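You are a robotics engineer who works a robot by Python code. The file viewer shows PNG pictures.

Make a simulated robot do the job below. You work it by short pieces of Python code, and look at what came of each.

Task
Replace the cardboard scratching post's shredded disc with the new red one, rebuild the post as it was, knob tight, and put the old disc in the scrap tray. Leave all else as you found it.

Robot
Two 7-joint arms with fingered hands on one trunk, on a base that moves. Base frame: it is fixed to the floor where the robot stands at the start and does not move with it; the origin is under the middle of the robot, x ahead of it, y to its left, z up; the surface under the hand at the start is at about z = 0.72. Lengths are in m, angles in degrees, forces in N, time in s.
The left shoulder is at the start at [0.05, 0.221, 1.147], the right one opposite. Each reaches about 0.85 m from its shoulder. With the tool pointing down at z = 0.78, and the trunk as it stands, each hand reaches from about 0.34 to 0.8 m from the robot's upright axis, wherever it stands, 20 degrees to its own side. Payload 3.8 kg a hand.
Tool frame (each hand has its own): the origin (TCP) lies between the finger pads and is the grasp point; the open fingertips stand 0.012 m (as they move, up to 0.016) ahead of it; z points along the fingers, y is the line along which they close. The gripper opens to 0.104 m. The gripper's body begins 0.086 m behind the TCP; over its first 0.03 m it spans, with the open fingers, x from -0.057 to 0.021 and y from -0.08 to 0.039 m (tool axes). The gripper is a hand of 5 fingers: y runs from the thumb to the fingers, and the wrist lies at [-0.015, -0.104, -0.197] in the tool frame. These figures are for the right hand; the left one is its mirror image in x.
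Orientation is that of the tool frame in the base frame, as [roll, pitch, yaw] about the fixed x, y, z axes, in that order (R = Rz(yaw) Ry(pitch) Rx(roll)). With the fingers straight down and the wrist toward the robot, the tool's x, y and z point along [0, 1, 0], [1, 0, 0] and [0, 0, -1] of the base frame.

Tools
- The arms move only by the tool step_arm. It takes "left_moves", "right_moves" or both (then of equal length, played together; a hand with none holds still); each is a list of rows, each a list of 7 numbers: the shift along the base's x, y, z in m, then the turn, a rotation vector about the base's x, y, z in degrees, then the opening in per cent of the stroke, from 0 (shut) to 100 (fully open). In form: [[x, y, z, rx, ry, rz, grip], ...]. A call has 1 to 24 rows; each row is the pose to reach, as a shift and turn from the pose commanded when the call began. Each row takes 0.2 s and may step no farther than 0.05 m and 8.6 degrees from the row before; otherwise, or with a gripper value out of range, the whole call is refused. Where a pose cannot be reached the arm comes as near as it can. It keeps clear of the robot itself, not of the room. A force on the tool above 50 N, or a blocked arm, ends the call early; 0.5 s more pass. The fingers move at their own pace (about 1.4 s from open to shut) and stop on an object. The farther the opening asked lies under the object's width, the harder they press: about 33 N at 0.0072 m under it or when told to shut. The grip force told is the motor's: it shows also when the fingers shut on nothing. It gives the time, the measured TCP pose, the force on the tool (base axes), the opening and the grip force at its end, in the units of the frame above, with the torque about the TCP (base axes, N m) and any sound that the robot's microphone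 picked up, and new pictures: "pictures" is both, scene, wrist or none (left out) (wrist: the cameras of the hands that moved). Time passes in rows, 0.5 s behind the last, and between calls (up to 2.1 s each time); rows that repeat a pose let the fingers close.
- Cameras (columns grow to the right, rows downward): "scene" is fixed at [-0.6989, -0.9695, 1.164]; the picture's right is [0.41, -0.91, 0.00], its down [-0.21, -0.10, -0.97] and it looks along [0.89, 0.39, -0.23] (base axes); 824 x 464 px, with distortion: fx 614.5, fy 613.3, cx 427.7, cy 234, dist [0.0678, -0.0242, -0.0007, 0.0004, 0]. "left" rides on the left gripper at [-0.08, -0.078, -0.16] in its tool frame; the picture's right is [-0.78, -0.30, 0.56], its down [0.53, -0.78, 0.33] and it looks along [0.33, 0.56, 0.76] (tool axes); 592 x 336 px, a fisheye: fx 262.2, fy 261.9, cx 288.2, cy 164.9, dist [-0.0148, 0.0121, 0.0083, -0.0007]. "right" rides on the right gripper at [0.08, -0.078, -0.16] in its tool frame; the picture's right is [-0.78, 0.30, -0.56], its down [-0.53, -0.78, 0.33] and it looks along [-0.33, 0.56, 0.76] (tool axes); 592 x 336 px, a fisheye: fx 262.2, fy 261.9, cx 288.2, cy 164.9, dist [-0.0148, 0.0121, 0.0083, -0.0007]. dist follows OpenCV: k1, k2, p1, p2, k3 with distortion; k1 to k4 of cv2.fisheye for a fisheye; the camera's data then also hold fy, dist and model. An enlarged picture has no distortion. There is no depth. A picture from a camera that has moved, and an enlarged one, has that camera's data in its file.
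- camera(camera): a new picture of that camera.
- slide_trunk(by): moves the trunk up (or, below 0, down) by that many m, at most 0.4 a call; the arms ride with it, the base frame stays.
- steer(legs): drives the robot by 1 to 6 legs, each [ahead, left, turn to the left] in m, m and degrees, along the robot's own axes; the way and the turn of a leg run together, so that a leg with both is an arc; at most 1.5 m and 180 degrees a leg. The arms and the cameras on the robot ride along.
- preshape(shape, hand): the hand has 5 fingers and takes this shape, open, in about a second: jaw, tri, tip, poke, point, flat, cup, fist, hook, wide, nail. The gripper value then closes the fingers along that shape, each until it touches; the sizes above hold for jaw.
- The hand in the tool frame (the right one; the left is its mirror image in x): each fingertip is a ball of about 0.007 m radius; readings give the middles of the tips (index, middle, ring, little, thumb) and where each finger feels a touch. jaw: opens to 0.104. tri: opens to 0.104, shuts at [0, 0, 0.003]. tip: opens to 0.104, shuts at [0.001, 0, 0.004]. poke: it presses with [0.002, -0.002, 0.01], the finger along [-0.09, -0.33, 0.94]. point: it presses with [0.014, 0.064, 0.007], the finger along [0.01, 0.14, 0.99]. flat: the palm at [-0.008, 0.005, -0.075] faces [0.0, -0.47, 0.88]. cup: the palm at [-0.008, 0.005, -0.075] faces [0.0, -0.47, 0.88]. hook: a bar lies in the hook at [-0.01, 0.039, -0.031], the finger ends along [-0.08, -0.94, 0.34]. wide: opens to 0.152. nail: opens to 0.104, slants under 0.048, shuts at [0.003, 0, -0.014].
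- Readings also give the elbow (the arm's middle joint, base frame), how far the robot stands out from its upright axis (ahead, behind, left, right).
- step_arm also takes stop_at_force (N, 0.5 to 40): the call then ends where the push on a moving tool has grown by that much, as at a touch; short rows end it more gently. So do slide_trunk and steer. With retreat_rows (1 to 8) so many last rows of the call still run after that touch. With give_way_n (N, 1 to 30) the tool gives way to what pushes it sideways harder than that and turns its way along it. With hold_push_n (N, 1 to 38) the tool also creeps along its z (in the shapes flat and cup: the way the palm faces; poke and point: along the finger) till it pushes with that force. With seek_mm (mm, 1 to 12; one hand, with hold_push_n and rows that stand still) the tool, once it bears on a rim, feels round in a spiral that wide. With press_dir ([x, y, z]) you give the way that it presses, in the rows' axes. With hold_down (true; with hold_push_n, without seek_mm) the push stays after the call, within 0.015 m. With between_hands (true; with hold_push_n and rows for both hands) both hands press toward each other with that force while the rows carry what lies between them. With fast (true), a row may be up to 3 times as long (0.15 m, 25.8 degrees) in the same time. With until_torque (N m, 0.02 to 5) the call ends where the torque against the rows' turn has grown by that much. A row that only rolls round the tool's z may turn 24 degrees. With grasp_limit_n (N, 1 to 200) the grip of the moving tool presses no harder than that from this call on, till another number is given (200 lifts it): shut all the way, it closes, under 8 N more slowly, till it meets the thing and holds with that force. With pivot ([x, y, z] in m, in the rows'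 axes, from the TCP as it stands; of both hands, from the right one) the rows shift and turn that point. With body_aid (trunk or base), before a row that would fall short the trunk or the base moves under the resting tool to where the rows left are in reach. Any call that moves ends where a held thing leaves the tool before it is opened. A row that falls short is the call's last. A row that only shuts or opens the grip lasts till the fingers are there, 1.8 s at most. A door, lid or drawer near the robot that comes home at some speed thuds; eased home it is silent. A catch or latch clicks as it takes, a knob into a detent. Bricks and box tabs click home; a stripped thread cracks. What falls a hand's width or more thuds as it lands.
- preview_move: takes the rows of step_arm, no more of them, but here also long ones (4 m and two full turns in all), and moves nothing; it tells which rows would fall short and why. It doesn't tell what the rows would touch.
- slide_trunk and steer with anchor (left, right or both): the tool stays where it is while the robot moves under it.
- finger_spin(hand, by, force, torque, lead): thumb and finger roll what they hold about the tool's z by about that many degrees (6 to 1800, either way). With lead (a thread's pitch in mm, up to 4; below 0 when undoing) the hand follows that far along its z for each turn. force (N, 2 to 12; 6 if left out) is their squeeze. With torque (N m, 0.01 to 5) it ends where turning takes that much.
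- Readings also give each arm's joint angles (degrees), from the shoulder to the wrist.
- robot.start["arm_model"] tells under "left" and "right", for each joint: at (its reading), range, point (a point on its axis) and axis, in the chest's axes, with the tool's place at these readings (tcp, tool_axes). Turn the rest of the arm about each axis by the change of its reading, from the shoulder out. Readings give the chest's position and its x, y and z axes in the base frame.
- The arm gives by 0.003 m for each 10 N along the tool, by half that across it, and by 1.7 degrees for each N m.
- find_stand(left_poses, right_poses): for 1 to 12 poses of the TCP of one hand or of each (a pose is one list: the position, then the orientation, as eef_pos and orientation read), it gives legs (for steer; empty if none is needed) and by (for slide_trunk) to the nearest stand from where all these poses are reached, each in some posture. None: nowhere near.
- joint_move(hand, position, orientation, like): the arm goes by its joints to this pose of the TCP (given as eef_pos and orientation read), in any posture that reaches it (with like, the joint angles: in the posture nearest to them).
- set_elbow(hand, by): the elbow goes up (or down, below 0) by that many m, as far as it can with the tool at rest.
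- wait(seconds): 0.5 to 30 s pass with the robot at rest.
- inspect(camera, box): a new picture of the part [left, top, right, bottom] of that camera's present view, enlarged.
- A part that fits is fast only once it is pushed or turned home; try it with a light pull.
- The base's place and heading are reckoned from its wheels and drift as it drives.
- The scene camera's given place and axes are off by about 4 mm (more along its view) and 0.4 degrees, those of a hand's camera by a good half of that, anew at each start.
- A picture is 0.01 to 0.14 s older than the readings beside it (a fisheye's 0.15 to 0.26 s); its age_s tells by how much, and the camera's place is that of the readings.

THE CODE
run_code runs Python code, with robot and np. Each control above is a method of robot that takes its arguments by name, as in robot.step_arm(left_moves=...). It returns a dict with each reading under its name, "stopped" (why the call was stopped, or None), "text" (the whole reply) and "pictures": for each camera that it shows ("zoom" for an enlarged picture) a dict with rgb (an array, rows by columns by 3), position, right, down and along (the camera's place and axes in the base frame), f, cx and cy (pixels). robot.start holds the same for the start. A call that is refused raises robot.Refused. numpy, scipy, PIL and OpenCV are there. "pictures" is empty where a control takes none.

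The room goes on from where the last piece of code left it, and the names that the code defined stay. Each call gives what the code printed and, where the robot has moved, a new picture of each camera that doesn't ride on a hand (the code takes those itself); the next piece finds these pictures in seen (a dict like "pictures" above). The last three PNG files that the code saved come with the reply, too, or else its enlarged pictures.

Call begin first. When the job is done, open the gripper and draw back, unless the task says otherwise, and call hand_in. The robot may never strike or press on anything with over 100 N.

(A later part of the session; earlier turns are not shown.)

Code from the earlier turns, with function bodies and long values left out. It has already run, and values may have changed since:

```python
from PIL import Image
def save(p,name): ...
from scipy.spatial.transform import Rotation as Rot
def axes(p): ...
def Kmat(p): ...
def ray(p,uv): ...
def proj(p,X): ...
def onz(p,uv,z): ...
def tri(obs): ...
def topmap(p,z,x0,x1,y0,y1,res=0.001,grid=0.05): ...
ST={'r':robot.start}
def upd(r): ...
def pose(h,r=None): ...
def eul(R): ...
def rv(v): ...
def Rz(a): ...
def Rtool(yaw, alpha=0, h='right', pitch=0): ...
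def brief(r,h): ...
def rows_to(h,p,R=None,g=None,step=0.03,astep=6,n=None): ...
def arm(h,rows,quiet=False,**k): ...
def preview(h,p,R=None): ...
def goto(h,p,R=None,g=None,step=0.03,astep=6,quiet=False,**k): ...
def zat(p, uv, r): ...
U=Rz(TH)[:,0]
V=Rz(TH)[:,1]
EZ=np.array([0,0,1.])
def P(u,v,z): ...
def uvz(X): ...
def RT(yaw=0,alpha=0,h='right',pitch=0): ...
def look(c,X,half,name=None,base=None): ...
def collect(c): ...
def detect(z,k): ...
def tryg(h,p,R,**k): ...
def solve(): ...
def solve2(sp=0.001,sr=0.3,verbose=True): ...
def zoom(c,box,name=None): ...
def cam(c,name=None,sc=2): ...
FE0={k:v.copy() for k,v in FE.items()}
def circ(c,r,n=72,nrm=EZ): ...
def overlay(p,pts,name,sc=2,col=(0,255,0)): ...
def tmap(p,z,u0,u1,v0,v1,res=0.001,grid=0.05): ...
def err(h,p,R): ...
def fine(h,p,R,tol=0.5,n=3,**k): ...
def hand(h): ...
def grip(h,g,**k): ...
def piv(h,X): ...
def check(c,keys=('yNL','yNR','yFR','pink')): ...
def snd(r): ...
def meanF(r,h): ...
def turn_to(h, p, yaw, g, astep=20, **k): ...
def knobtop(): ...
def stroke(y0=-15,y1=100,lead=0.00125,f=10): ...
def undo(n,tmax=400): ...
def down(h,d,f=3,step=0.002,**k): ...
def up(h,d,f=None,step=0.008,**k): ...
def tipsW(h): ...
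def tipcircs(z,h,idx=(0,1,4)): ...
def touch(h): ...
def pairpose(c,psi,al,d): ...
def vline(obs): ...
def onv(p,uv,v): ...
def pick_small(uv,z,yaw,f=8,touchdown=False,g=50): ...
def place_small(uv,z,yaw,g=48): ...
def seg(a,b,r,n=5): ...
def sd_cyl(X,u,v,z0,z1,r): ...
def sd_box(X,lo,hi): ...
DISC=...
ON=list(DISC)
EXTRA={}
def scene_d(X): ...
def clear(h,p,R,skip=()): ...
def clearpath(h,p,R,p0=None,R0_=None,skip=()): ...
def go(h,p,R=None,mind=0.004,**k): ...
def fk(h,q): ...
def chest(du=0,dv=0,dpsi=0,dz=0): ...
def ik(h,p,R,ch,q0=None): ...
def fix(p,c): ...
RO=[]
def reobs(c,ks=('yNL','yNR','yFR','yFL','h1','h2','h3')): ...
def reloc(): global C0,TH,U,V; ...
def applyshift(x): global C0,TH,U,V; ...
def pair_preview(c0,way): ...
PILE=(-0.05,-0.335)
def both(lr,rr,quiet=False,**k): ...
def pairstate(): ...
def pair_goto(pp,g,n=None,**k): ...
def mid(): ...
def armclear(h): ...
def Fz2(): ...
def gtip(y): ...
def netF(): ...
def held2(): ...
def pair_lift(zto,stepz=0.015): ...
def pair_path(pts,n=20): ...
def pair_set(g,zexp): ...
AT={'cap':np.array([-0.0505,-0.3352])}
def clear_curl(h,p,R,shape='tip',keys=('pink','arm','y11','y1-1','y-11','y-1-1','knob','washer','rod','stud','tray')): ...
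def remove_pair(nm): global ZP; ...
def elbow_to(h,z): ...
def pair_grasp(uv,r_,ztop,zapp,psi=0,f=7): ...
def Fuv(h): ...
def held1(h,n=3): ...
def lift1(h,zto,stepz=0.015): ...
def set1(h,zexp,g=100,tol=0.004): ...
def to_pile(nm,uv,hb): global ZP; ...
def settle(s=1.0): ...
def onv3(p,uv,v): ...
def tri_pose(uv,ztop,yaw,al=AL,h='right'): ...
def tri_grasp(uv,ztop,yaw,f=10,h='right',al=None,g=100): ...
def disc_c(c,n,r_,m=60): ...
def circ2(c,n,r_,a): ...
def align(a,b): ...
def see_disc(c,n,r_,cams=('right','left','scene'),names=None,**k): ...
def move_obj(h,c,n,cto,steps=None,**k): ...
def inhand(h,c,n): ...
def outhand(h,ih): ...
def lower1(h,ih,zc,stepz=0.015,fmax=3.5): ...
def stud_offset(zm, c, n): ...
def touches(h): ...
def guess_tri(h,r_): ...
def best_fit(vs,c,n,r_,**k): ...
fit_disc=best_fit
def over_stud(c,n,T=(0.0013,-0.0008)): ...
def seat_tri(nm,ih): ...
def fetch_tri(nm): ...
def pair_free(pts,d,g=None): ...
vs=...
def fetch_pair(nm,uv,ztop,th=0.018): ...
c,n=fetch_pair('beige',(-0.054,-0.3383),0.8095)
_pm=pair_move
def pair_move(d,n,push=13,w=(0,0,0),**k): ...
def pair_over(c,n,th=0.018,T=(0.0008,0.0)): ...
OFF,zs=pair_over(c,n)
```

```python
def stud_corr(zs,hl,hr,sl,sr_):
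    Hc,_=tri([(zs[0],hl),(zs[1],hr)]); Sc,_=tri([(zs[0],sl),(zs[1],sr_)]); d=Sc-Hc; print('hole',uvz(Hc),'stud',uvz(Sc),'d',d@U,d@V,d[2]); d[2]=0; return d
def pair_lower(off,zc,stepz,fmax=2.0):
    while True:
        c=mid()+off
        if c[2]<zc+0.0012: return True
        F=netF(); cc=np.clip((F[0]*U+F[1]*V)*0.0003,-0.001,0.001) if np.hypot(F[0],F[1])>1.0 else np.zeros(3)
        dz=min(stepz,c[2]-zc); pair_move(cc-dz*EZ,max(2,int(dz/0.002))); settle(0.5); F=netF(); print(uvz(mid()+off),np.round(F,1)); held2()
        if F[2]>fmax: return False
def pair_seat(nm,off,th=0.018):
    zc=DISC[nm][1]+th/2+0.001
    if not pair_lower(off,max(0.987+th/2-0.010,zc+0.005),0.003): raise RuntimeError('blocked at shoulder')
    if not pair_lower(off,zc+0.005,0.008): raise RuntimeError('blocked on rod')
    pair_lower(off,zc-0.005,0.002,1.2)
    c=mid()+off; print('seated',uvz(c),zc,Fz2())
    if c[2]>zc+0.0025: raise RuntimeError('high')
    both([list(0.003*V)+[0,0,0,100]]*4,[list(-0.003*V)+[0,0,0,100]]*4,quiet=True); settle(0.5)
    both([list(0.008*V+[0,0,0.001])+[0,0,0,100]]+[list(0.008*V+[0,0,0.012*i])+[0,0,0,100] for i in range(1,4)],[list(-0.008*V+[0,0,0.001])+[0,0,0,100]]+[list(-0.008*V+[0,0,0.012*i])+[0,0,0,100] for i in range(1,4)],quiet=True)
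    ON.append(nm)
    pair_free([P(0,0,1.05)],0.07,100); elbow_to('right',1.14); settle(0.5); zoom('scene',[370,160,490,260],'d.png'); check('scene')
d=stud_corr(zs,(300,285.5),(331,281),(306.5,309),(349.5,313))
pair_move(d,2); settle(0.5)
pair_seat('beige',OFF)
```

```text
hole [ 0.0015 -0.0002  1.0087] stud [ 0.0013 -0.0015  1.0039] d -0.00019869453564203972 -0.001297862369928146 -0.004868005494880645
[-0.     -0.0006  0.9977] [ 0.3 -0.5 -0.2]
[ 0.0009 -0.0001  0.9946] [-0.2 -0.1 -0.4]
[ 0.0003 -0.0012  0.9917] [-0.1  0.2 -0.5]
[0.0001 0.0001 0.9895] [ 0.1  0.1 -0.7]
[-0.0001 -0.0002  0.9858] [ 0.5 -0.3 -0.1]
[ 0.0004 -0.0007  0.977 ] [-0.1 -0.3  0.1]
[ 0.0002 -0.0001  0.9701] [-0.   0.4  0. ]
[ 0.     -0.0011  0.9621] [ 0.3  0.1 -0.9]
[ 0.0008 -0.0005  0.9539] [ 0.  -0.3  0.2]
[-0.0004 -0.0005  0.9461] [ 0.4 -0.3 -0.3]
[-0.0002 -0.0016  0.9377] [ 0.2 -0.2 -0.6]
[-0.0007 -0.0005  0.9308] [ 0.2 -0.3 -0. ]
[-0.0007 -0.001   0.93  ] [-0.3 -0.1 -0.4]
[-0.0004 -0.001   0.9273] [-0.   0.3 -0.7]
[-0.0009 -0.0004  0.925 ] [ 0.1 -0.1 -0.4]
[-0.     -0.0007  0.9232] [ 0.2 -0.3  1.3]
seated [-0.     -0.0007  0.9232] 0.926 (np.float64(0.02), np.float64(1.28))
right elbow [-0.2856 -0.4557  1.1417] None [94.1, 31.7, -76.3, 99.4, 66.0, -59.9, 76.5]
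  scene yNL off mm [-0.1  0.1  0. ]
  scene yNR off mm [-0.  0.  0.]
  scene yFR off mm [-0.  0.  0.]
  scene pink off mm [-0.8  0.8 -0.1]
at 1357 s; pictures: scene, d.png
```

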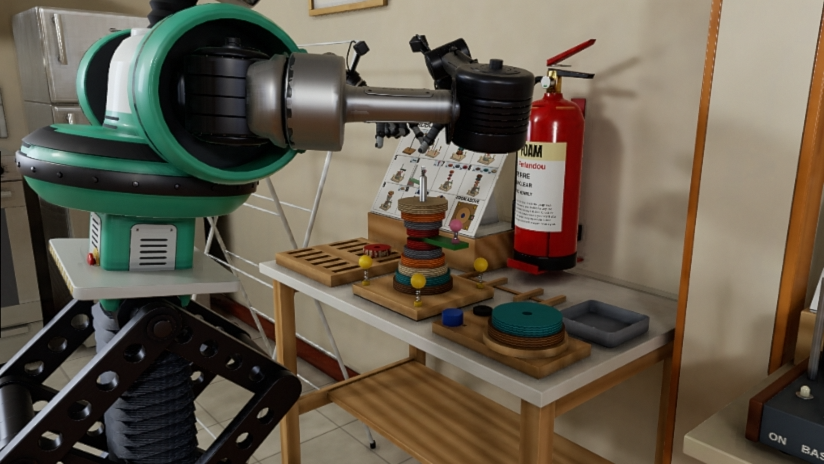

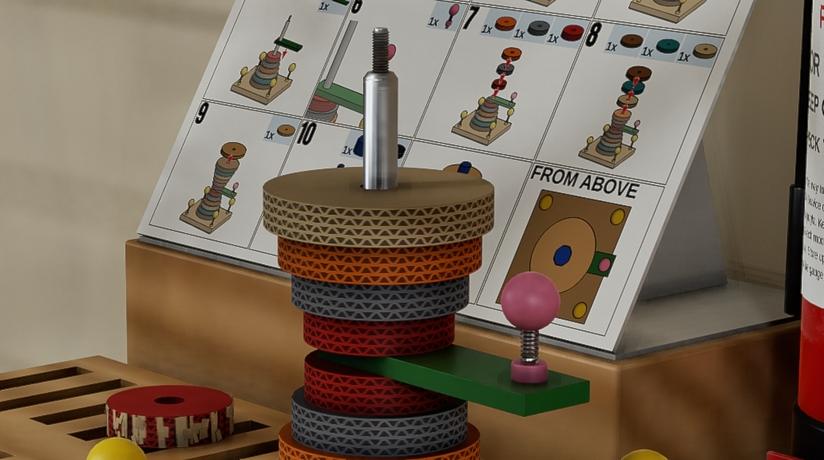

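```python
def goto_pile(nm,zc,th=0.018):
    r_=DISC[nm][0]; y=0.707*(r_+0.007)
    pair_free([P(-0.025,-0.17,1.05),P(*PILE,1.0)],y+0.014,100)
    elbow_to('left',1.07); elbow_to('right',1.12)
    pair_free([P(*PILE,zc+0.065)],y+0.012,100); settle(0.8); print(ST['r']['left_joint angles'],ST['r']['right_joint angles'],armclear('left'))
    cs=[]
    for h in ('left','right'):
        c,n,vs=see_disc(P(AT[nm][0]-0.001,AT[nm][1],zc),EZ,r_,cams=(h,),names=h+'.png',fixn=True,fixz=zc,th=th); cs.append(uvz(c))
    c=np.mean(cs,0)
    if np.linalg.norm(cs[0]-cs[1])>0.005 or np.linalg.norm(c[:2]-AT[nm][:2])>0.007: raise RuntimeError('pile fit')
    return c
EXTRA['pile']=(*PILE,0.74,0.792,0.071)
c=goto_pile('teal',0.7825)
c,n=fetch_pair('teal',c[:2],0.7915)
OFF,zs=pair_over(c,n); pairstate()
```

```text
left elbow [-0.213   0.1538  1.0694] None [79.3, 14.2, -70.4, 99.5, 37.9, -75.7, 95.8]
[66.4, 14.6, -79.6, 92.0, 23.7, -60.0, 99.6] [65.9, 73.2, -76.2, 96.5, 104.1, -30.8, 12.5] ('elbow', [-0.239, 0.16, 1.008], 'forearm axis', (0.156, 'beige'), 'hand', (0.0598, 'arm', 'palm'))
disc [-0.0513 -0.3341  0.7825] tilt u,v [0. 0.] pts 172 inl 134
disc [-0.0506 -0.3349  0.7825] tilt u,v [0. 0.] pts 174 inl 134
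left tcp [-0.0502 -0.288   0.7883] idx [ 0.0082 -0.2887  0.7875] thumb [-0.1095 -0.2891  0.7878] F uvz [0.1 0.3 0.1] w 0.093 None
right tcp [-0.0528 -0.3815  0.7861] idx [ 0.0047 -0.3811  0.7843] thumb [-0.1126 -0.3803  0.7844] F uvz [-0.1 -0.3 -0.2] w 0.096 None
left tcp [-0.0506 -0.2871  0.7883] idx [-0.0104 -0.2889  0.7846] thumb [-0.0984 -0.2874  0.7841] F uvz [0.7 4.2 0.4] w 0.0776 left_touch: [[-0.0026, 0.0364, 0.006], -, -, -, [-0.0026, -0.0445, 0.0062]]
right tcp [-0.0527 -0.3836  0.7872] idx [-0.0148 -0.382   0.7829] thumb [-0.0984 -0.3829  0.7836] F uvz [-0.3 -4.1  0.2] w 0.0693 right_touch: [[0.0024, 0.0355, 0.0067], -, -, -, [0.0016, -0.0406, 0.0055]]
[-0.3 -0.  -0.9]
[-0.0497 -0.3361  0.8907] [-0.1 -0.1 -0. ] (0.17, 'beige') (0.0823, 'pink', 'palm')
[-0.0513 -0.3348  0.9998] [ 0.1 -0.1 -0.2] (0.206, 'stud') (0.1514, 'pink', 'palm')
[-0.0245 -0.1699  1.0454] [ 0.6  0.2 -0.4] (0.229, 'stud') (0.0808, 'stud', 'palm')
[0.0012 0.0011 1.0398] [ 0.1 -0.5 -0.4] (0.27, 'stud') (0.1107, 'stud', 'thumbbase')
disc [-0.0008  0.0008  1.0322] tilt u,v [ 0.85 -0.73] pts 279 inl 192
mid [0.0012 0.0009 1.0398] hb 0.01440000000000008
left tcp [0.0018 0.0475 1.0401] idx [0.0414 0.0464 1.0357] thumb [-0.0472  0.0469  1.0364] F uvz [0.9 8.9 0.1] w 0.0805 left_touch: [[-0.0015, 0.037, 0.005], -, -, -, [-0.0021, -0.0451, 0.0058]]
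right tcp [ 0.0006 -0.0458  1.0396] idx [ 0.0382 -0.0458  1.0346] thumb [-0.0456 -0.0459  1.0358] F uvz [-1.1 -9.1 -0.2] w 0.0662 right_touch: [[0.0001, 0.0335, 0.0051], -, -, -, [0.0019, -0.0427, 0.0052]]
[ 0.0006 -0.0002  1.0168] [ 0.4  0.2 -0.1]
[0.001  0.0003 1.0129] [-0.  -0.2 -0.2]
[ 0.0001 -0.0001  1.009 ] [ 0.3 -0.4 -0.6]
[0.0002 0.0005 1.0061] [ 0.1 -0.1  0.1]
[ 0.0011 -0.0005  1.0019] [ 0.3  0.1 -0.6]
[0.001  0.0004 0.9999] [-0.   0.1 -0.4]
left tcp [0.0026 0.0452 1.0081] idx [0.0423 0.0461 1.0031] thumb [-0.0464  0.0466  1.0028] F uvz [ 1.1 13.5 -0. ] w 0.0776 left_touch: [[-0.0003, 0.0367, 0.0047], -, -, -, [-0.0006, -0.0456, 0.0053]]
right tcp [ 0.0033 -0.0444  1.0069] idx [ 0.0411 -0.0443  1.0027] thumb [-0.0429 -0.0446  1.0027] F uvz [ -1.1 -13.4  -0.4] w 0.0672 right_touch: [[0.0003, 0.0347, 0.0051], -, -, -, [0.0014, -0.0414, 0.0046]]
at 1412 s; pictures: scene, right.png, a.png, b.png
```

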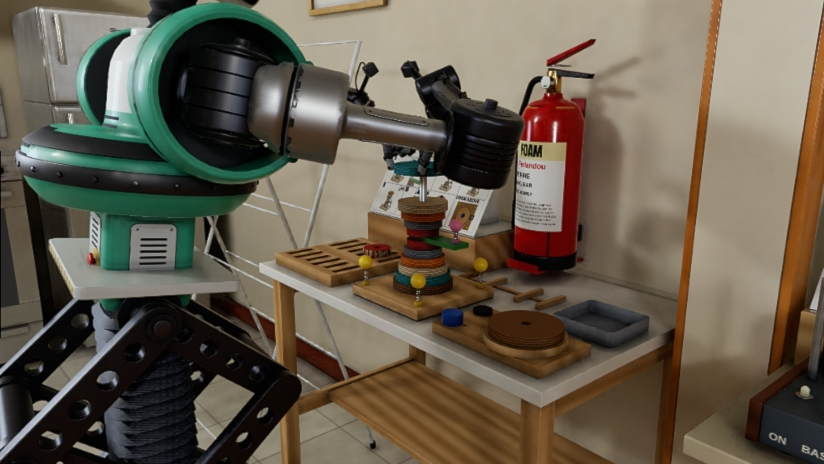

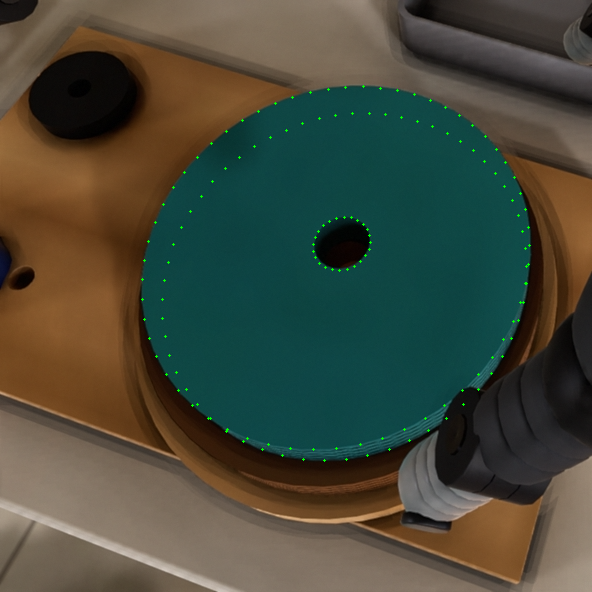

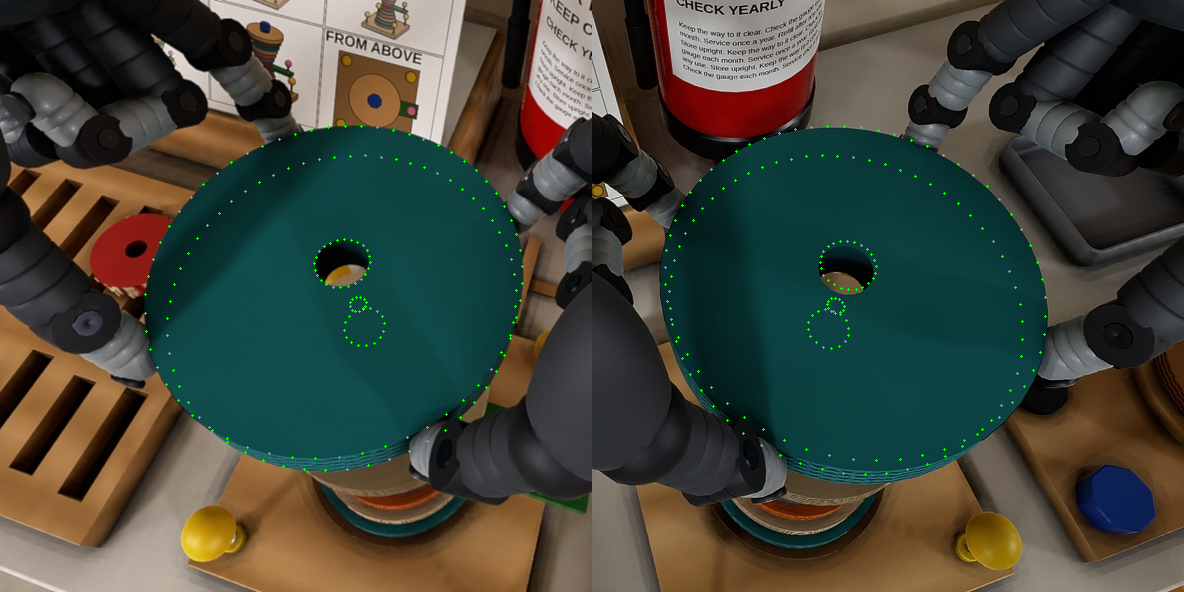

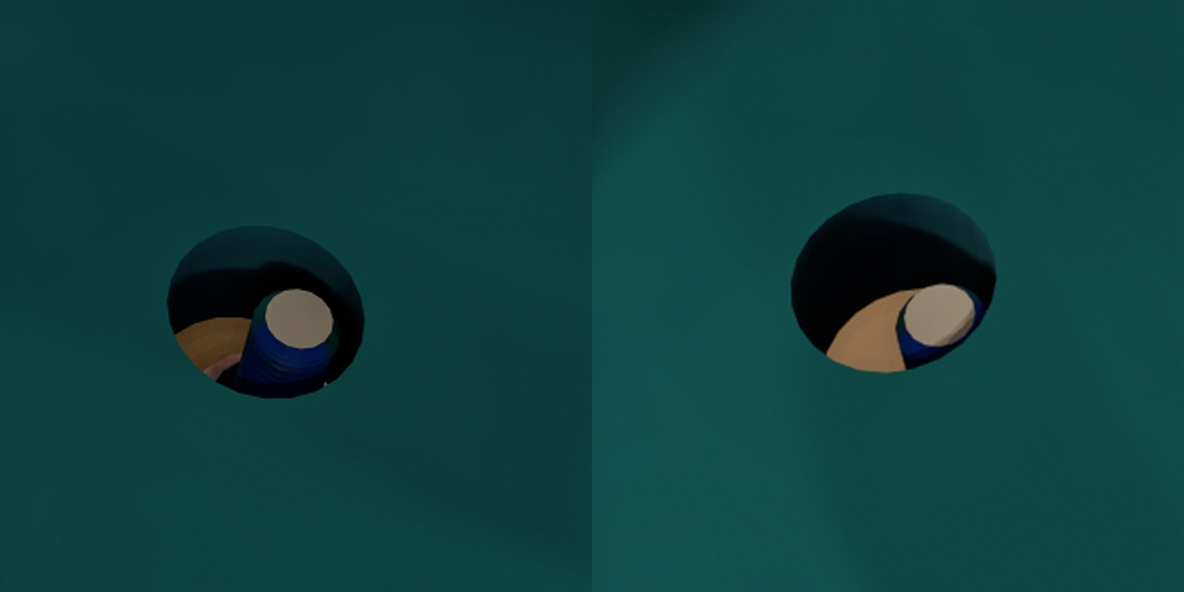

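```python
d=stud_corr(zs,(266,312),(301.5,283),(299,319),(347,315))
pair_move(d,3); settle(0.5); print(uvz(mid()+OFF))
pair_seat('teal',OFF)
```

```text
hole [0.0012 0.0023 1.0064] stud [ 0.0012 -0.0015  1.0027] d 1.8110891888178025e-05 -0.003819268151434097 -0.003746670958067133
[ 0.0021 -0.0038  0.9996]
[ 0.0012 -0.0038  0.9974] [ 0.6 -0.  -0.3]
[ 0.0013 -0.0036  0.9934] [-1.   0.5 -0.3]
[ 0.001  -0.0029  0.9909] [-0.1  0.8 -0.3]
[ 0.0007 -0.0029  0.9873] [ 0.5  0.3 -0.5]
[ 0.0009 -0.0028  0.9869] [ 0.2  0.1 -0.2]
[ 0.0011 -0.0044  0.9789] [ 0.4 -0.  -0. ]
[ 0.0008 -0.0035  0.9709] [0.8 0.1 0.2]
[ 0.0006 -0.0029  0.9623] [0.6 0.  0.2]
[ 0.001  -0.0029  0.9552] [ 0.1  0.1 -0.4]
[ 0.0013 -0.0039  0.9482] [-0.1  0.4 -0.2]
[ 0.001  -0.0033  0.9459] [-0.3  0.2 -0.3]
[ 0.0009 -0.0034  0.9438] [-0.8  0.5 -0.6]
[ 0.0014 -0.0026  0.9427] [-0.4 -0.1  0. ]
[ 0.0004 -0.0038  0.9418] [0.4 0.7 2.6]
seated [ 0.0004 -0.0038  0.9418] 0.9440000000000001 (np.float64(1.43), np.float64(1.18))
right elbow [-0.2855 -0.4539  1.1477] None [94.4, 31.5, -77.0, 99.0, 66.3, -59.3, 76.6]
  scene yNL off mm [-0.1  0.1  0. ]
  scene yNR off mm [-0.   0.1  0.1]
  scene yFR off mm [ 0. -0.  0.]
  scene pink off mm [-0.8  0.7 -0.1]
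at 1442 s; pictures: scene, d.png
```

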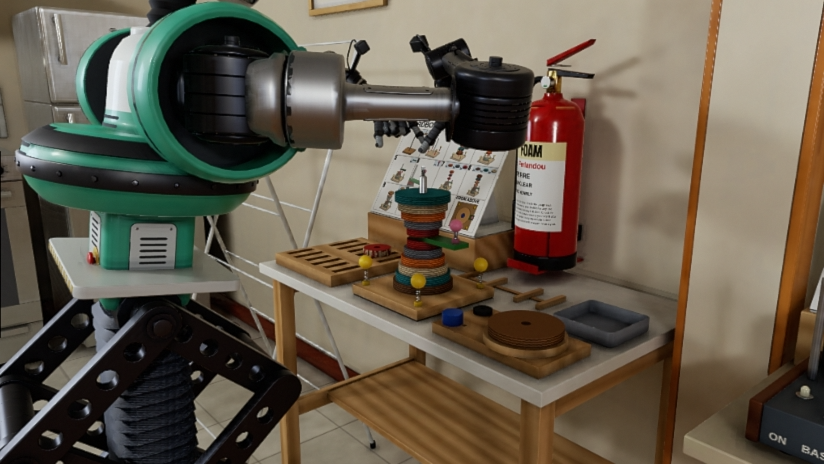

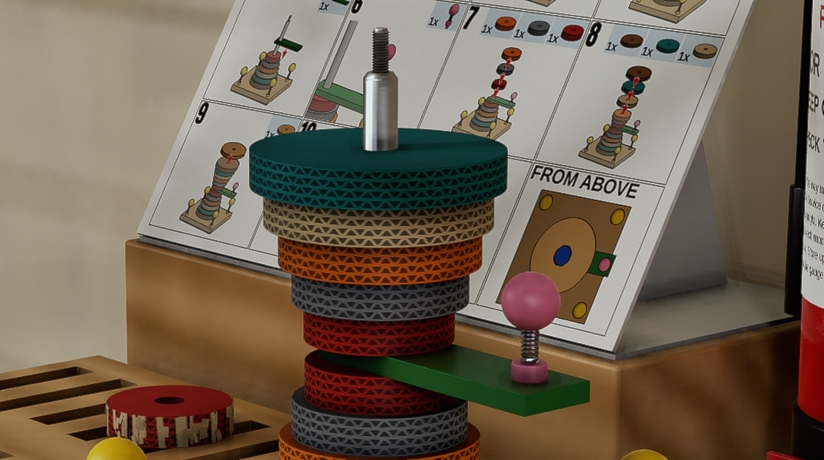

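```python
assert 'teal' in ON and touch('left') is None and touch('right') is None
EXTRA['pile']=(*PILE,0.74,0.774,0.071)
c=goto_pile('brown',0.7648)
c,n=fetch_pair('brown',c[:2],0.7742)
OFF,zs=pair_over(c,n,T=(0.0005,-0.0008)); pairstate()
```

```text
left elbow [-0.2124  0.1556  1.0634] None [77.9, 14.2, -68.7, 99.4, 37.7, -75.8, 94.2]
[64.4, 15.0, -79.9, 91.4, 21.6, -58.7, 99.7] [64.4, 72.4, -76.6, 94.3, 107.1, -29.4, 7.8] ('elbow', [-0.243, 0.163, 0.999], 'forearm axis', (0.138, 'teal'), 'hand', (0.0478, 'arm', 'palm'))
disc [-0.0533 -0.3324  0.7648] tilt u,v [0. 0.] pts 162 inl 97
disc [-0.0521 -0.3355  0.7648] tilt u,v [0. 0.] pts 156 inl 95
left tcp [-0.0504 -0.2849  0.7716] idx [ 0.0087 -0.2859  0.7697] thumb [-0.1098 -0.2873  0.7693] F uvz [ 0.2 -0.2 -0.1] w 0.0987 None
right tcp [-0.0521 -0.3831  0.7728] idx [ 0.0063 -0.3822  0.7704] thumb [-0.1119 -0.3826  0.7733] F uvz [-0.  -0.1 -0.2] w 0.0936 None
left tcp [-0.0511 -0.2823  0.7714] idx [-0.0051 -0.2841  0.7679] thumb [-0.0989 -0.2828  0.7678] F uvz [-1.3  4.   0.1] w 0.0825 left_touch: [[-0.0019, 0.0434, 0.0057], -, -, -, [-0.0014, -0.0441, 0.0067]]
right tcp [-0.0512 -0.3873  0.7739] idx [-0.0031 -0.3866  0.7688] thumb [-0.1016 -0.3852  0.7701] F uvz [ 1.3 -4.  -0.2] w 0.0909 right_touch: [[0.0016, 0.0442, 0.007], -, -, -, [0.0015, -0.0448, 0.0059]]
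[ 0.1 -0.3 -0.6]
[-0.0492 -0.3349  0.8909] [ 0.1 -0.2 -0.3] (0.156, 'teal') (0.0774, 'pink', 'palm')
[-0.0508 -0.335   0.9992] [ 0.3 -0.3 -0.4] (0.194, 'teal') (0.1476, 'pink', 'palm')
[-0.0247 -0.1692  1.0455] [-0.1 -0.2 -0.5] (0.23, 'stud') (0.0777, 'stud', 'palm')
[ 0.0013 -0.0001  1.0404] [-0.1  0.2 -0.3] (0.272, 'stud') (0.112, 'stud', 'thumbbase')
disc [0.0007 0.0002 1.0306] tilt u,v [-0.39 -0.9 ] pts 238 inl 153
mid [ 0.0013 -0.0001  1.0403] hb 0.015900000000000025
left tcp [0.0001 0.0497 1.0395] idx [0.0468 0.0498 1.0345] thumb [-0.0472  0.0496  1.0352] F uvz [-1.5  8.4 -0.5] w 0.0804 left_touch: [[-0.001, 0.0437, 0.0061], -, -, -, [-0.0002, -0.0433, 0.0049]]
right tcp [ 0.0024 -0.05    1.0411] idx [ 0.0499 -0.0517  1.0364] thumb [-0.0484 -0.05    1.0361] F uvz [ 1.5 -8.7 -0.1] w 0.0926 right_touch: [[0.0, 0.0462, 0.0059], -, -, -, [0.0, -0.0473, 0.0048]]
[ 0.0012 -0.0008  1.017 ] [ 0.1 -0.2 -0.6]
[ 0.0002 -0.0007  1.0135] [-0.2 -0.2 -0.1]
[ 0.0009 -0.0006  1.0096] [ 0.1  0.5 -0. ]
[ 0.0007 -0.0008  1.0051] [-0.2  0.6 -0.6]
[ 0.0003 -0.001   1.0007] [-0.4 -0.3 -0.7]
left tcp [0.0002 0.0472 1.01  ] idx [0.0461 0.0483 1.0048] thumb [-0.047   0.0493  1.0054] F uvz [-1.8 12.7 -0.6] w 0.0835 left_touch: [[0.0001, 0.0441, 0.0063], -, -, -, [0.0009, -0.0437, 0.0055]]
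right tcp [ 0.0015 -0.0499  1.0107] idx [ 0.0504 -0.0518  1.0054] thumb [-0.0493 -0.0507  1.005 ] F uvz [  1.5 -13.   -0. ] w 0.0926 right_touch: [[-0.0016, 0.0455, 0.0058], -, -, -, [-0.0001, -0.0471, 0.0038]]
at 1497 s; pictures: scene, right.png, a.png, b.png
```

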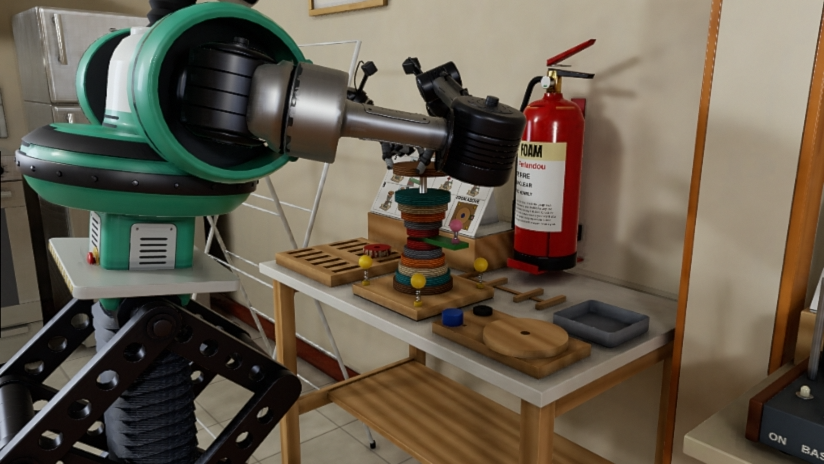

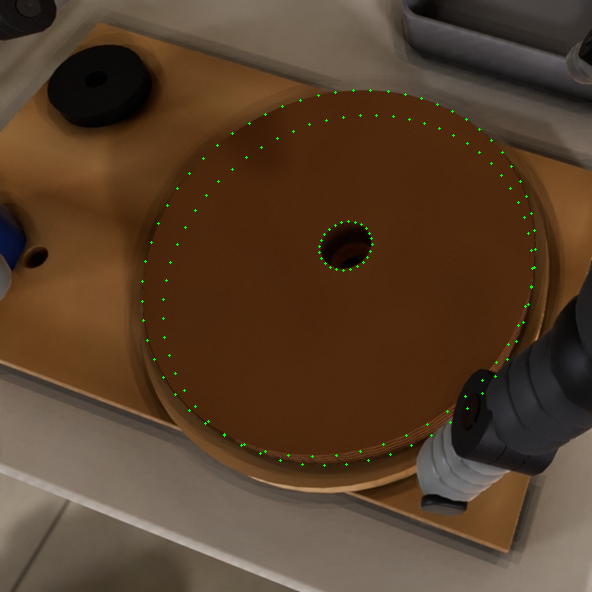

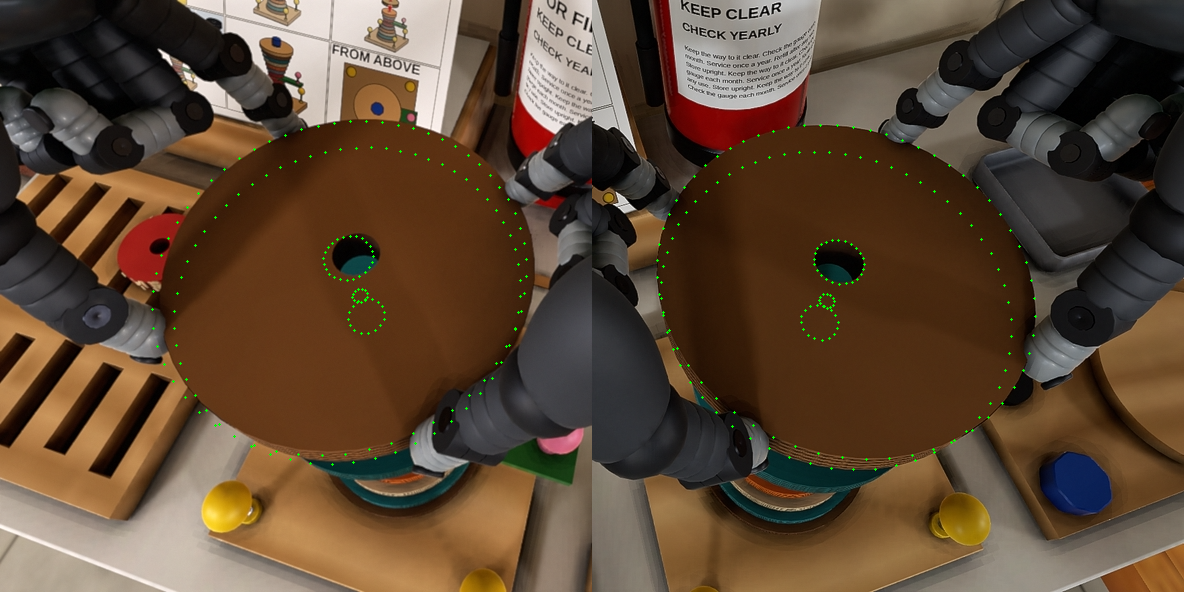

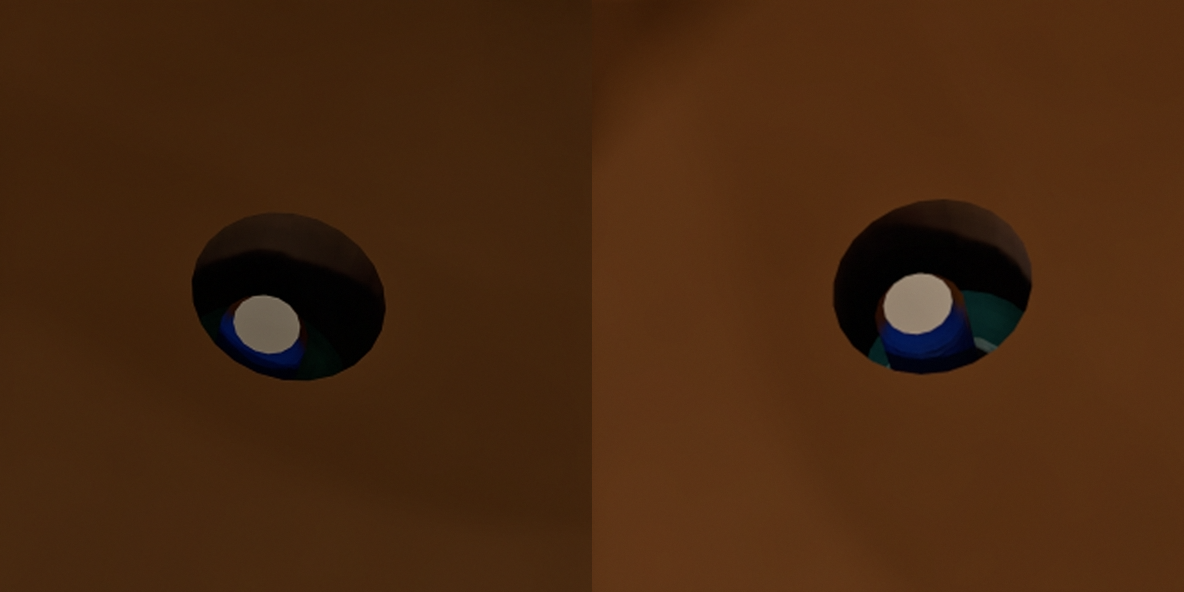

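```python
d=stud_corr(zs,(288.5,296),(340.5,287),(266.5,324),(326,303))
pair_move(d,3); settle(0.5); print(uvz(mid()+OFF))
pair_seat('brown',OFF)
```

```text
hole [ 0.0019 -0.0024  1.0057] stud [ 0.0015 -0.0006  1.0019] d -0.0003750354434463343 0.0017770451827878154 -0.0037313976220867406
[-0.0006  0.0005  1.0008]
[0.     0.0012 0.9982] [ 0.2  0.2 -0.5]
[0.0001 0.0008 0.9954] [0.4 0.4 0.1]
[0.0006 0.0009 0.9925] [-0.1 -0.4 -1.3]
[0.001  0.0003 0.9895] [ 0.2 -0.3 -0.1]
[0.0001 0.0015 0.9867] [-0.1 -0.4  0. ]
[0.0007 0.0008 0.9788] [ 0.4  0.6 -0.1]
[0.0003 0.0007 0.9701] [ 0.1 -0.2 -0.1]
[-0.0001  0.0011  0.968 ] [-0.1 -0.1  0.1]
[0.0001 0.0012 0.9653] [-0.8 -0.4 -0.1]
[-0.0003  0.0006  0.9628] [ 0.1  0.1 -0.5]
[0.0007 0.0007 0.9605] [ 0.2 -0.3 -0. ]
[-0.0003  0.0005  0.9603] [0.4 0.  4.2]
seated [-0.0003  0.0005  0.9603] 0.962 (np.float64(1.88), np.float64(2.33))
right elbow [-0.2819 -0.4544  1.145 ] None [95.2, 31.7, -77.8, 99.2, 66.7, -58.9, 77.1]
  scene yNL off mm [-0.  0. -0.]
  scene yNR off mm [-0.1  0.1  0.1]
  scene yFR off mm [-0.  0.  0.]
  scene pink off mm [-0.7  0.7 -0.1]
at 1520 s; pictures: scene, d.png
```

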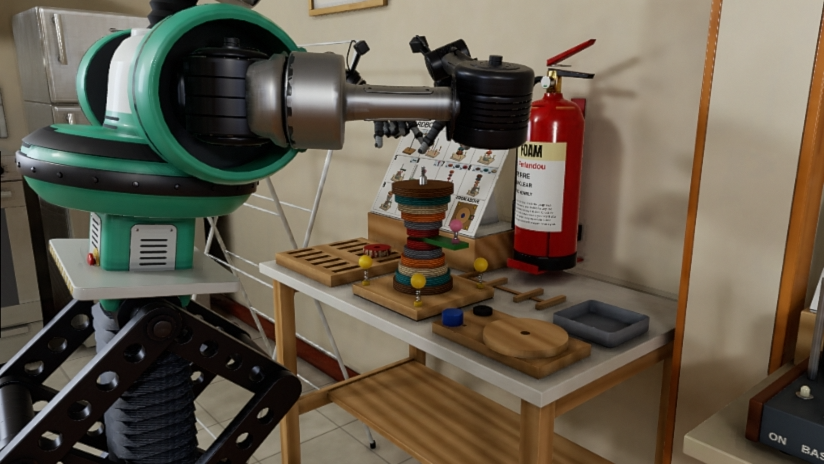

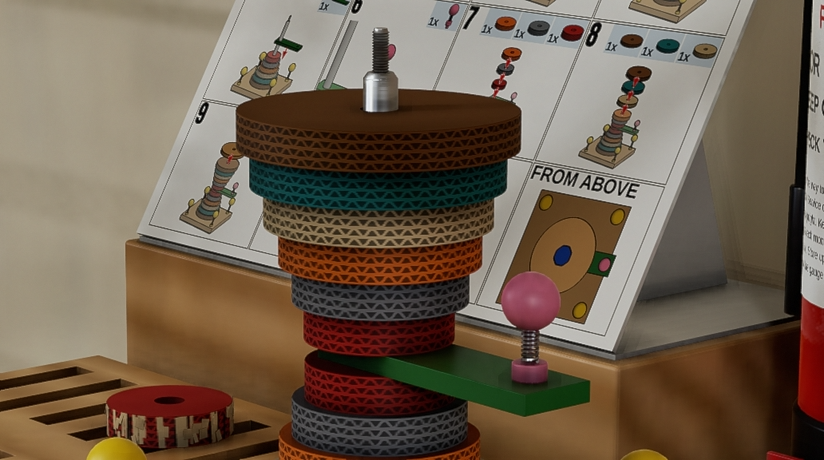

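```python
EXTRA['pile']=(*PILE,0.74,0.756,0.071)
c=goto_pile('cap',0.7487,th=0.0145)
g,hb=pair_grasp(c[:2],0.0725,0.7573,None)
r=pair_move([0,0,0.010],5); settle(1.0); held2(); print(np.round(netF(),1)); pairstate()
look('scene',P(*PILE,0.76),50,'c.png');
```

```text
left elbow [-0.2124  0.1617  1.0725] None [79.3, 15.5, -70.2, 100.3, 38.8, -75.4, 95.1]
right elbow [-0.4742 -0.5881  1.1306] None [73.5, 77.3, -62.0, 100.8, 103.9, -50.9, 21.7]
[64.3, 15.8, -81.7, 90.7, 20.7, -56.4, 101.6] [55.5, 70.3, -68.0, 92.5, 103.6, -30.0, 8.1] ('elbow', [-0.244, 0.165, 0.997], 'forearm axis', (0.125, 'brown'), 'hand', (0.04, 'arm', 'palm'))
disc [-0.053  -0.3318  0.7487] tilt u,v [0. 0.] pts 122 inl 69
disc [-0.0509 -0.3333  0.7487] tilt u,v [0. 0.] pts 115 inl 69
left tcp [-0.0521 -0.277   0.7535] idx [ 0.0071 -0.2782  0.7519] thumb [-0.1121 -0.2785  0.7514] F uvz [-0.  -0.3 -0.1] w 0.104 None
right tcp [-0.0516 -0.387   0.755 ] idx [ 0.0062 -0.3858  0.753 ] thumb [-0.1115 -0.3861  0.753 ] F uvz [-0.3 -0.1  0.2] w 0.1042 None
left tcp [-0.0505 -0.2758  0.7545] idx [-0.0018 -0.2771  0.7493] thumb [-0.1025 -0.277   0.7501] F uvz [-0.7  6.2  1.2] w 0.0923 left_touch: [[-0.0026, 0.0447, 0.0071], -, -, -, [-0.0008, -0.0473, 0.0056]]
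right tcp [-0.0514 -0.3905  0.7558] idx [-0.0003 -0.3901  0.7519] thumb [-0.104  -0.3908  0.752 ] F uvz [ 0.2 -5.3  0.8] w 0.0922 right_touch: [[0.0009, 0.0484, 0.0061], -, -, -, [0.0011, -0.0489, 0.0058]]
[ 0.4 -0.1 -1.5]
left tcp [-0.0504 -0.278   0.7613] idx [-0.0019 -0.277   0.756 ] thumb [-0.1023 -0.2763  0.7566] F uvz [-0.8 13.  -1.1] w 0.089 left_touch: [[0.0, 0.0456, 0.0057], -, -, -, [0.0005, -0.0493, 0.0049]]
right tcp [-0.0508 -0.3879  0.7645] idx [ 0.001  -0.3894  0.7596] thumb [-0.1041 -0.39    0.7604] F uvz [  1.2 -13.1  -0.4] w 0.09 right_touch: [[-0.0004, 0.0488, 0.0045], -, -, -, [-0.0007, -0.0485, 0.0055]]
at 1541 s; pictures: scene, left.png, right.png, c.png
```

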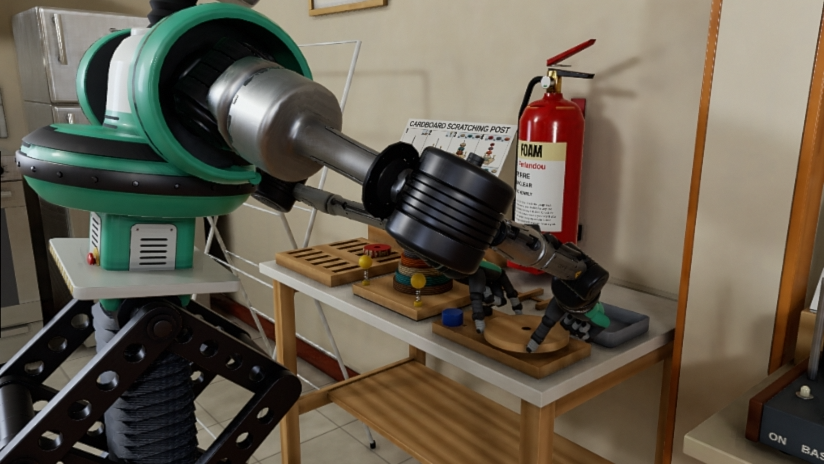

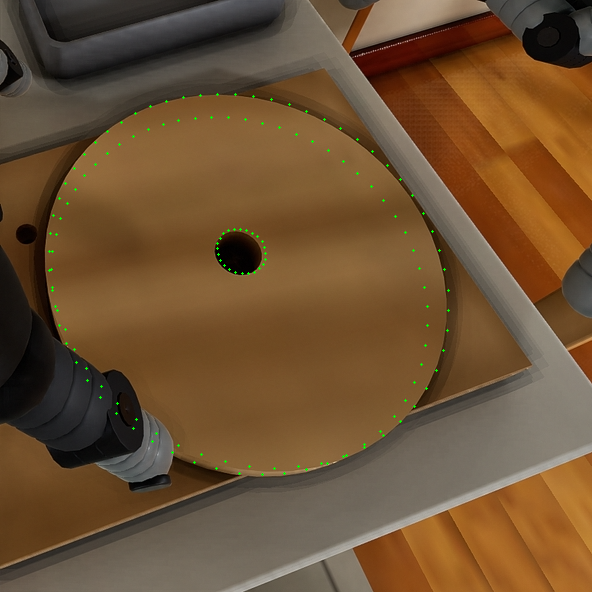

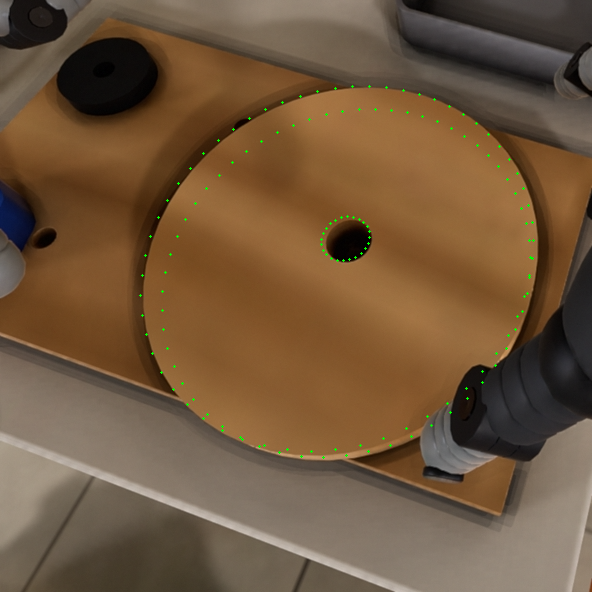

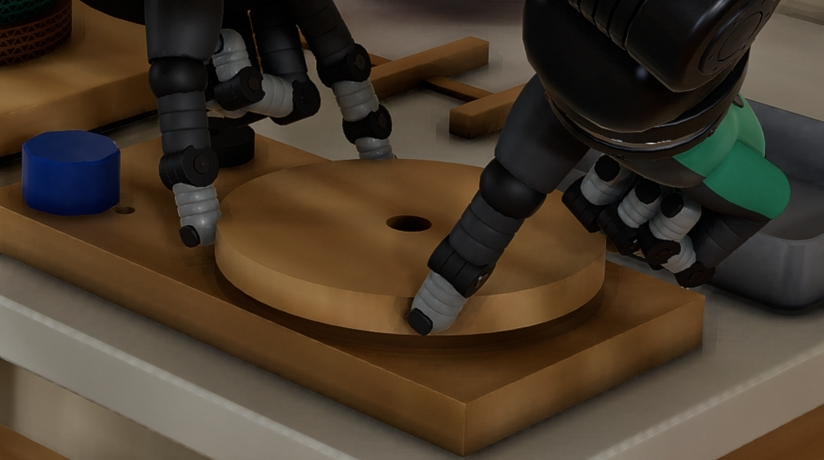

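```python
import inspect as _i
print(uvz(mid()), hb, ON, EXTRA.keys())
```

```text
[-0.0506 -0.333   0.7629] 0.016349999999999976 ['red', 'grey', 'orange', 'beige', 'teal', 'brown'] dict_keys(['knob', 'washer', 'pile', 'old'])
at 1541 s; pictures: none, as the robot has not moved
```

```python
pair_path([P(*PILE,0.89),P(*PILE,1.0),P(-0.025,-0.17,1.045),P(0.001,0,1.04)]); settle(0.8)
c,n,vs=see_disc(mid()-0.007*EZ,EZ,0.071,cams=('right','left'),names='a.png',th=0.0145)
print(uvz(c),n@U,n@V,n[2]); pairstate()
```

```text
[-0.0504 -0.3355  0.8903] [-0.2 -0.1 -1.6] (0.142, 'brown') (0.0725, 'pink', 'palm')
[-0.0495 -0.3351  1.001 ] [ 0.1  0.2 -1.2] (0.179, 'brown') (0.1397, 'brown', 'palm')
[-0.0254 -0.1698  1.0445] [-0.   0.1 -2. ] (0.225, 'brown') (0.0761, 'stud', 'palm')
[0.0015 0.0011 1.0398] [-0.2 -0.1 -1.1] (0.268, 'brown') (0.1161, 'brown', 'thumbbase')
disc [0.0005 0.0004 1.0322] tilt u,v [-0.96 -0.55] pts 218 inl 125
[0.0005 0.0004 1.0322] -0.016708103899201476 -0.00956880757002925 0.9998146214102798
left tcp [0.001  0.0575 1.0395] idx [0.0498 0.0588 1.0353] thumb [-0.051   0.0579  1.0357] F uvz [-0.4  9.4 -1.2] w 0.0895 left_touch: [[0.0002, 0.0461, 0.0056], -, -, -, [0.0002, -0.0479, 0.0057]]
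right tcp [ 0.0019 -0.0558  1.0402] idx [ 0.0534 -0.0561  1.0352] thumb [-0.0522 -0.0569  1.0354] F uvz [ 0.5 -9.2 -0.4] w 0.0898 right_touch: [[0.0004, 0.0479, 0.0045], -, -, -, [-0.0007, -0.0498, 0.0047]]
at 1559 s; pictures: scene, a.png
```

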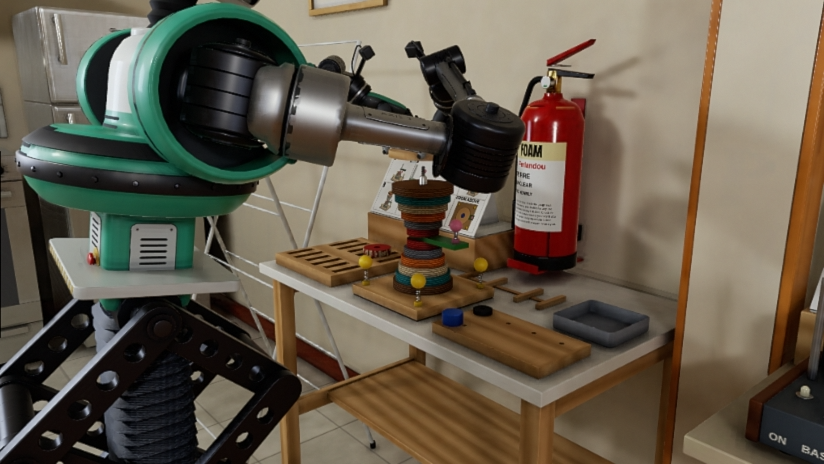

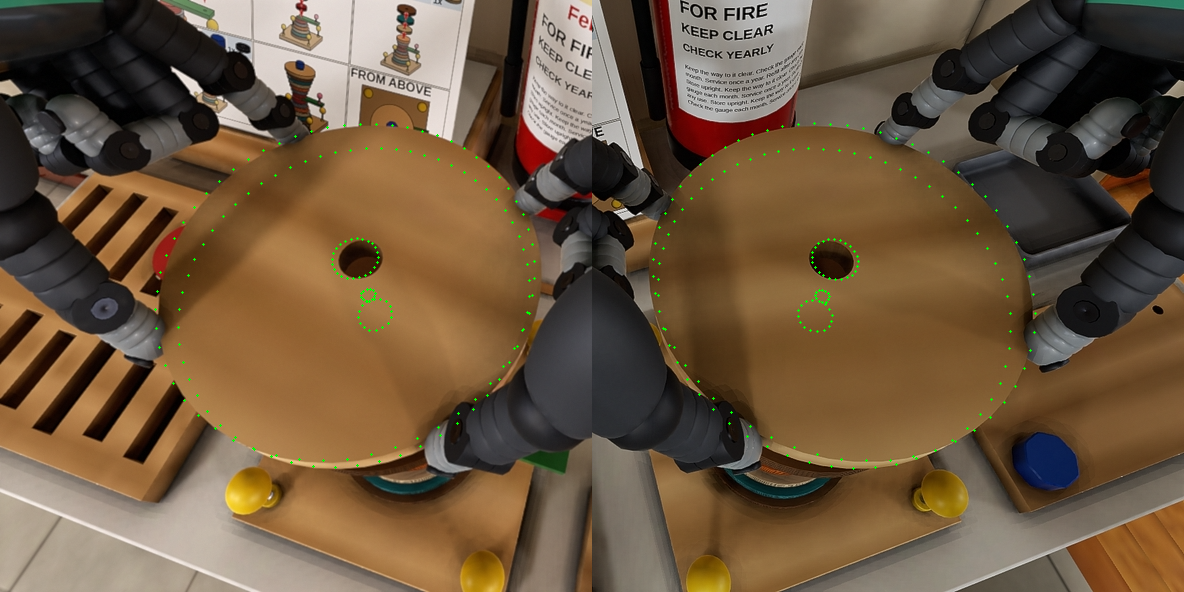

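```python
OFF,zs=pair_over(c,n,th=0.0145,T=(0.0005,-0.0005))
```

```text
[ 0.0004 -0.0004  1.0165] [ 0.  -0.5 -1.2]
[0.0008 0.0006 1.0116] [ 0.7  0.1 -1.4]
[ 0.0003 -0.0005  1.009 ] [ 0.   0.4 -1.3]
[ 0.0011 -0.001   1.0042] [-0.1  0.4 -2.2]
[-0.     -0.0012  1.0022] [ 0.4  0.2 -2.4]
at 1568 s; pictures: scene, b.png
```

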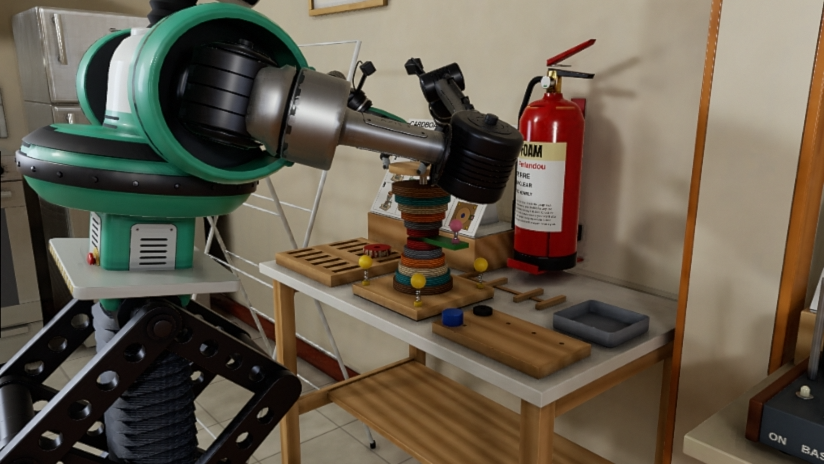

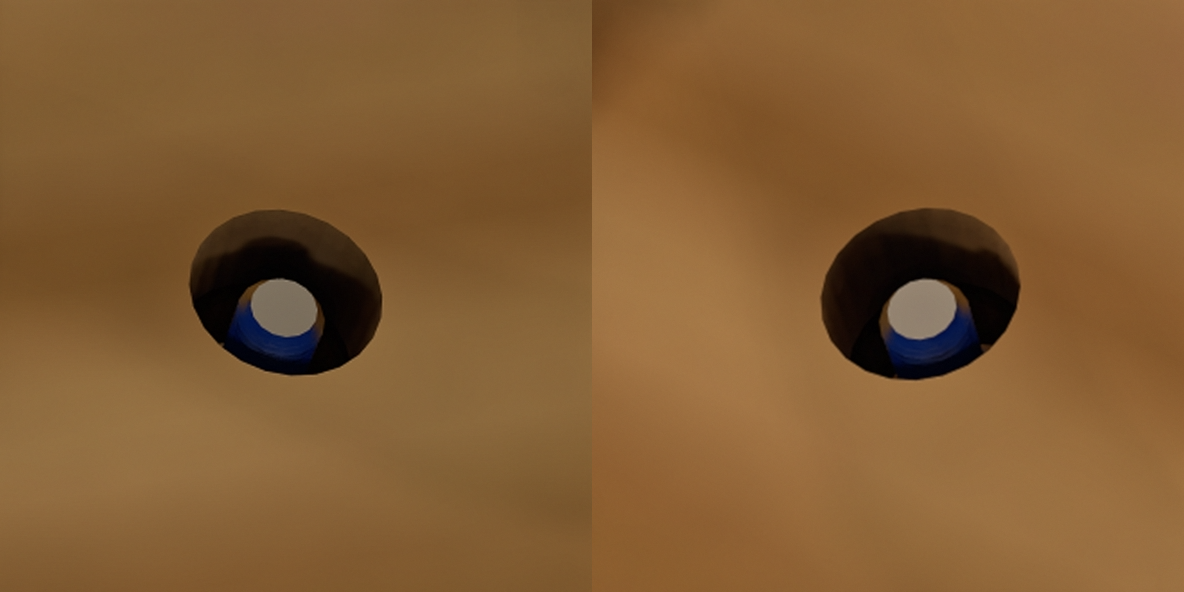

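```python
d=stud_corr(zs,(286,292.5),(921-592,294),(284,308),(922-592,309))
```

```text
hole [ 0.0008 -0.0018  1.0077] stud [ 0.0003 -0.0018  1.0056] d -0.0004810705636419286 3.4232758700411904e-05 -0.0021011697372332883
at 1568 s; pictures: none, as the robot has not moved
```

```python
print(DISC['cap'])
pair_move(d,3); settle(0.4)
pair_seat('cap',OFF,th=0.0145)
```

```text
(0.071, 0.97)
[ 0.0001 -0.0008  0.9991] [-0.2 -0.2 -1.2]
[-0.0003 -0.0006  0.9961] [ 0.1 -0.5 -1.6]
[-0.0003 -0.0006  0.9929] [ 0.  -0.1 -1.6]
[-0.0013 -0.0006  0.9902] [ 0.4  0.3 -2.1]
[-0.0005 -0.0006  0.987 ] [ 0.3 -0.4 -1.4]
[ 0.0002 -0.0009  0.985 ] [-0.4  0.4 -1.3]
[-0.0003 -0.0008  0.9824] [-0.4  0.2 -1.2]
[ 0.0001 -0.0004  0.981 ] [-0.3 -0.2 -0.7]
[ 0.0006 -0.0015  0.9789] [ 0.   0.4 -1.6]
[ 0.0012 -0.0012  0.9772] [-0.4 -0.1  0.4]
[ 0.0006 -0.0007  0.9764] [0.2 0.5 4.2]
seated [ 0.0006 -0.0007  0.9764] 0.97825 (np.float64(2.05), np.float64(2.16))
right elbow [-0.2824 -0.4564  1.1367] None [93.3, 31.3, -75.8, 98.8, 66.3, -60.0, 75.8]
  scene yNL off mm [-0.1  0.  -0. ]
  scene yNR off mm [-0.   0.   0.1]
  scene yFR off mm [ 0. -0.  0.]
  scene pink off mm [-1.   1.  -0.1]
at 1592 s; pictures: scene, d.png
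```

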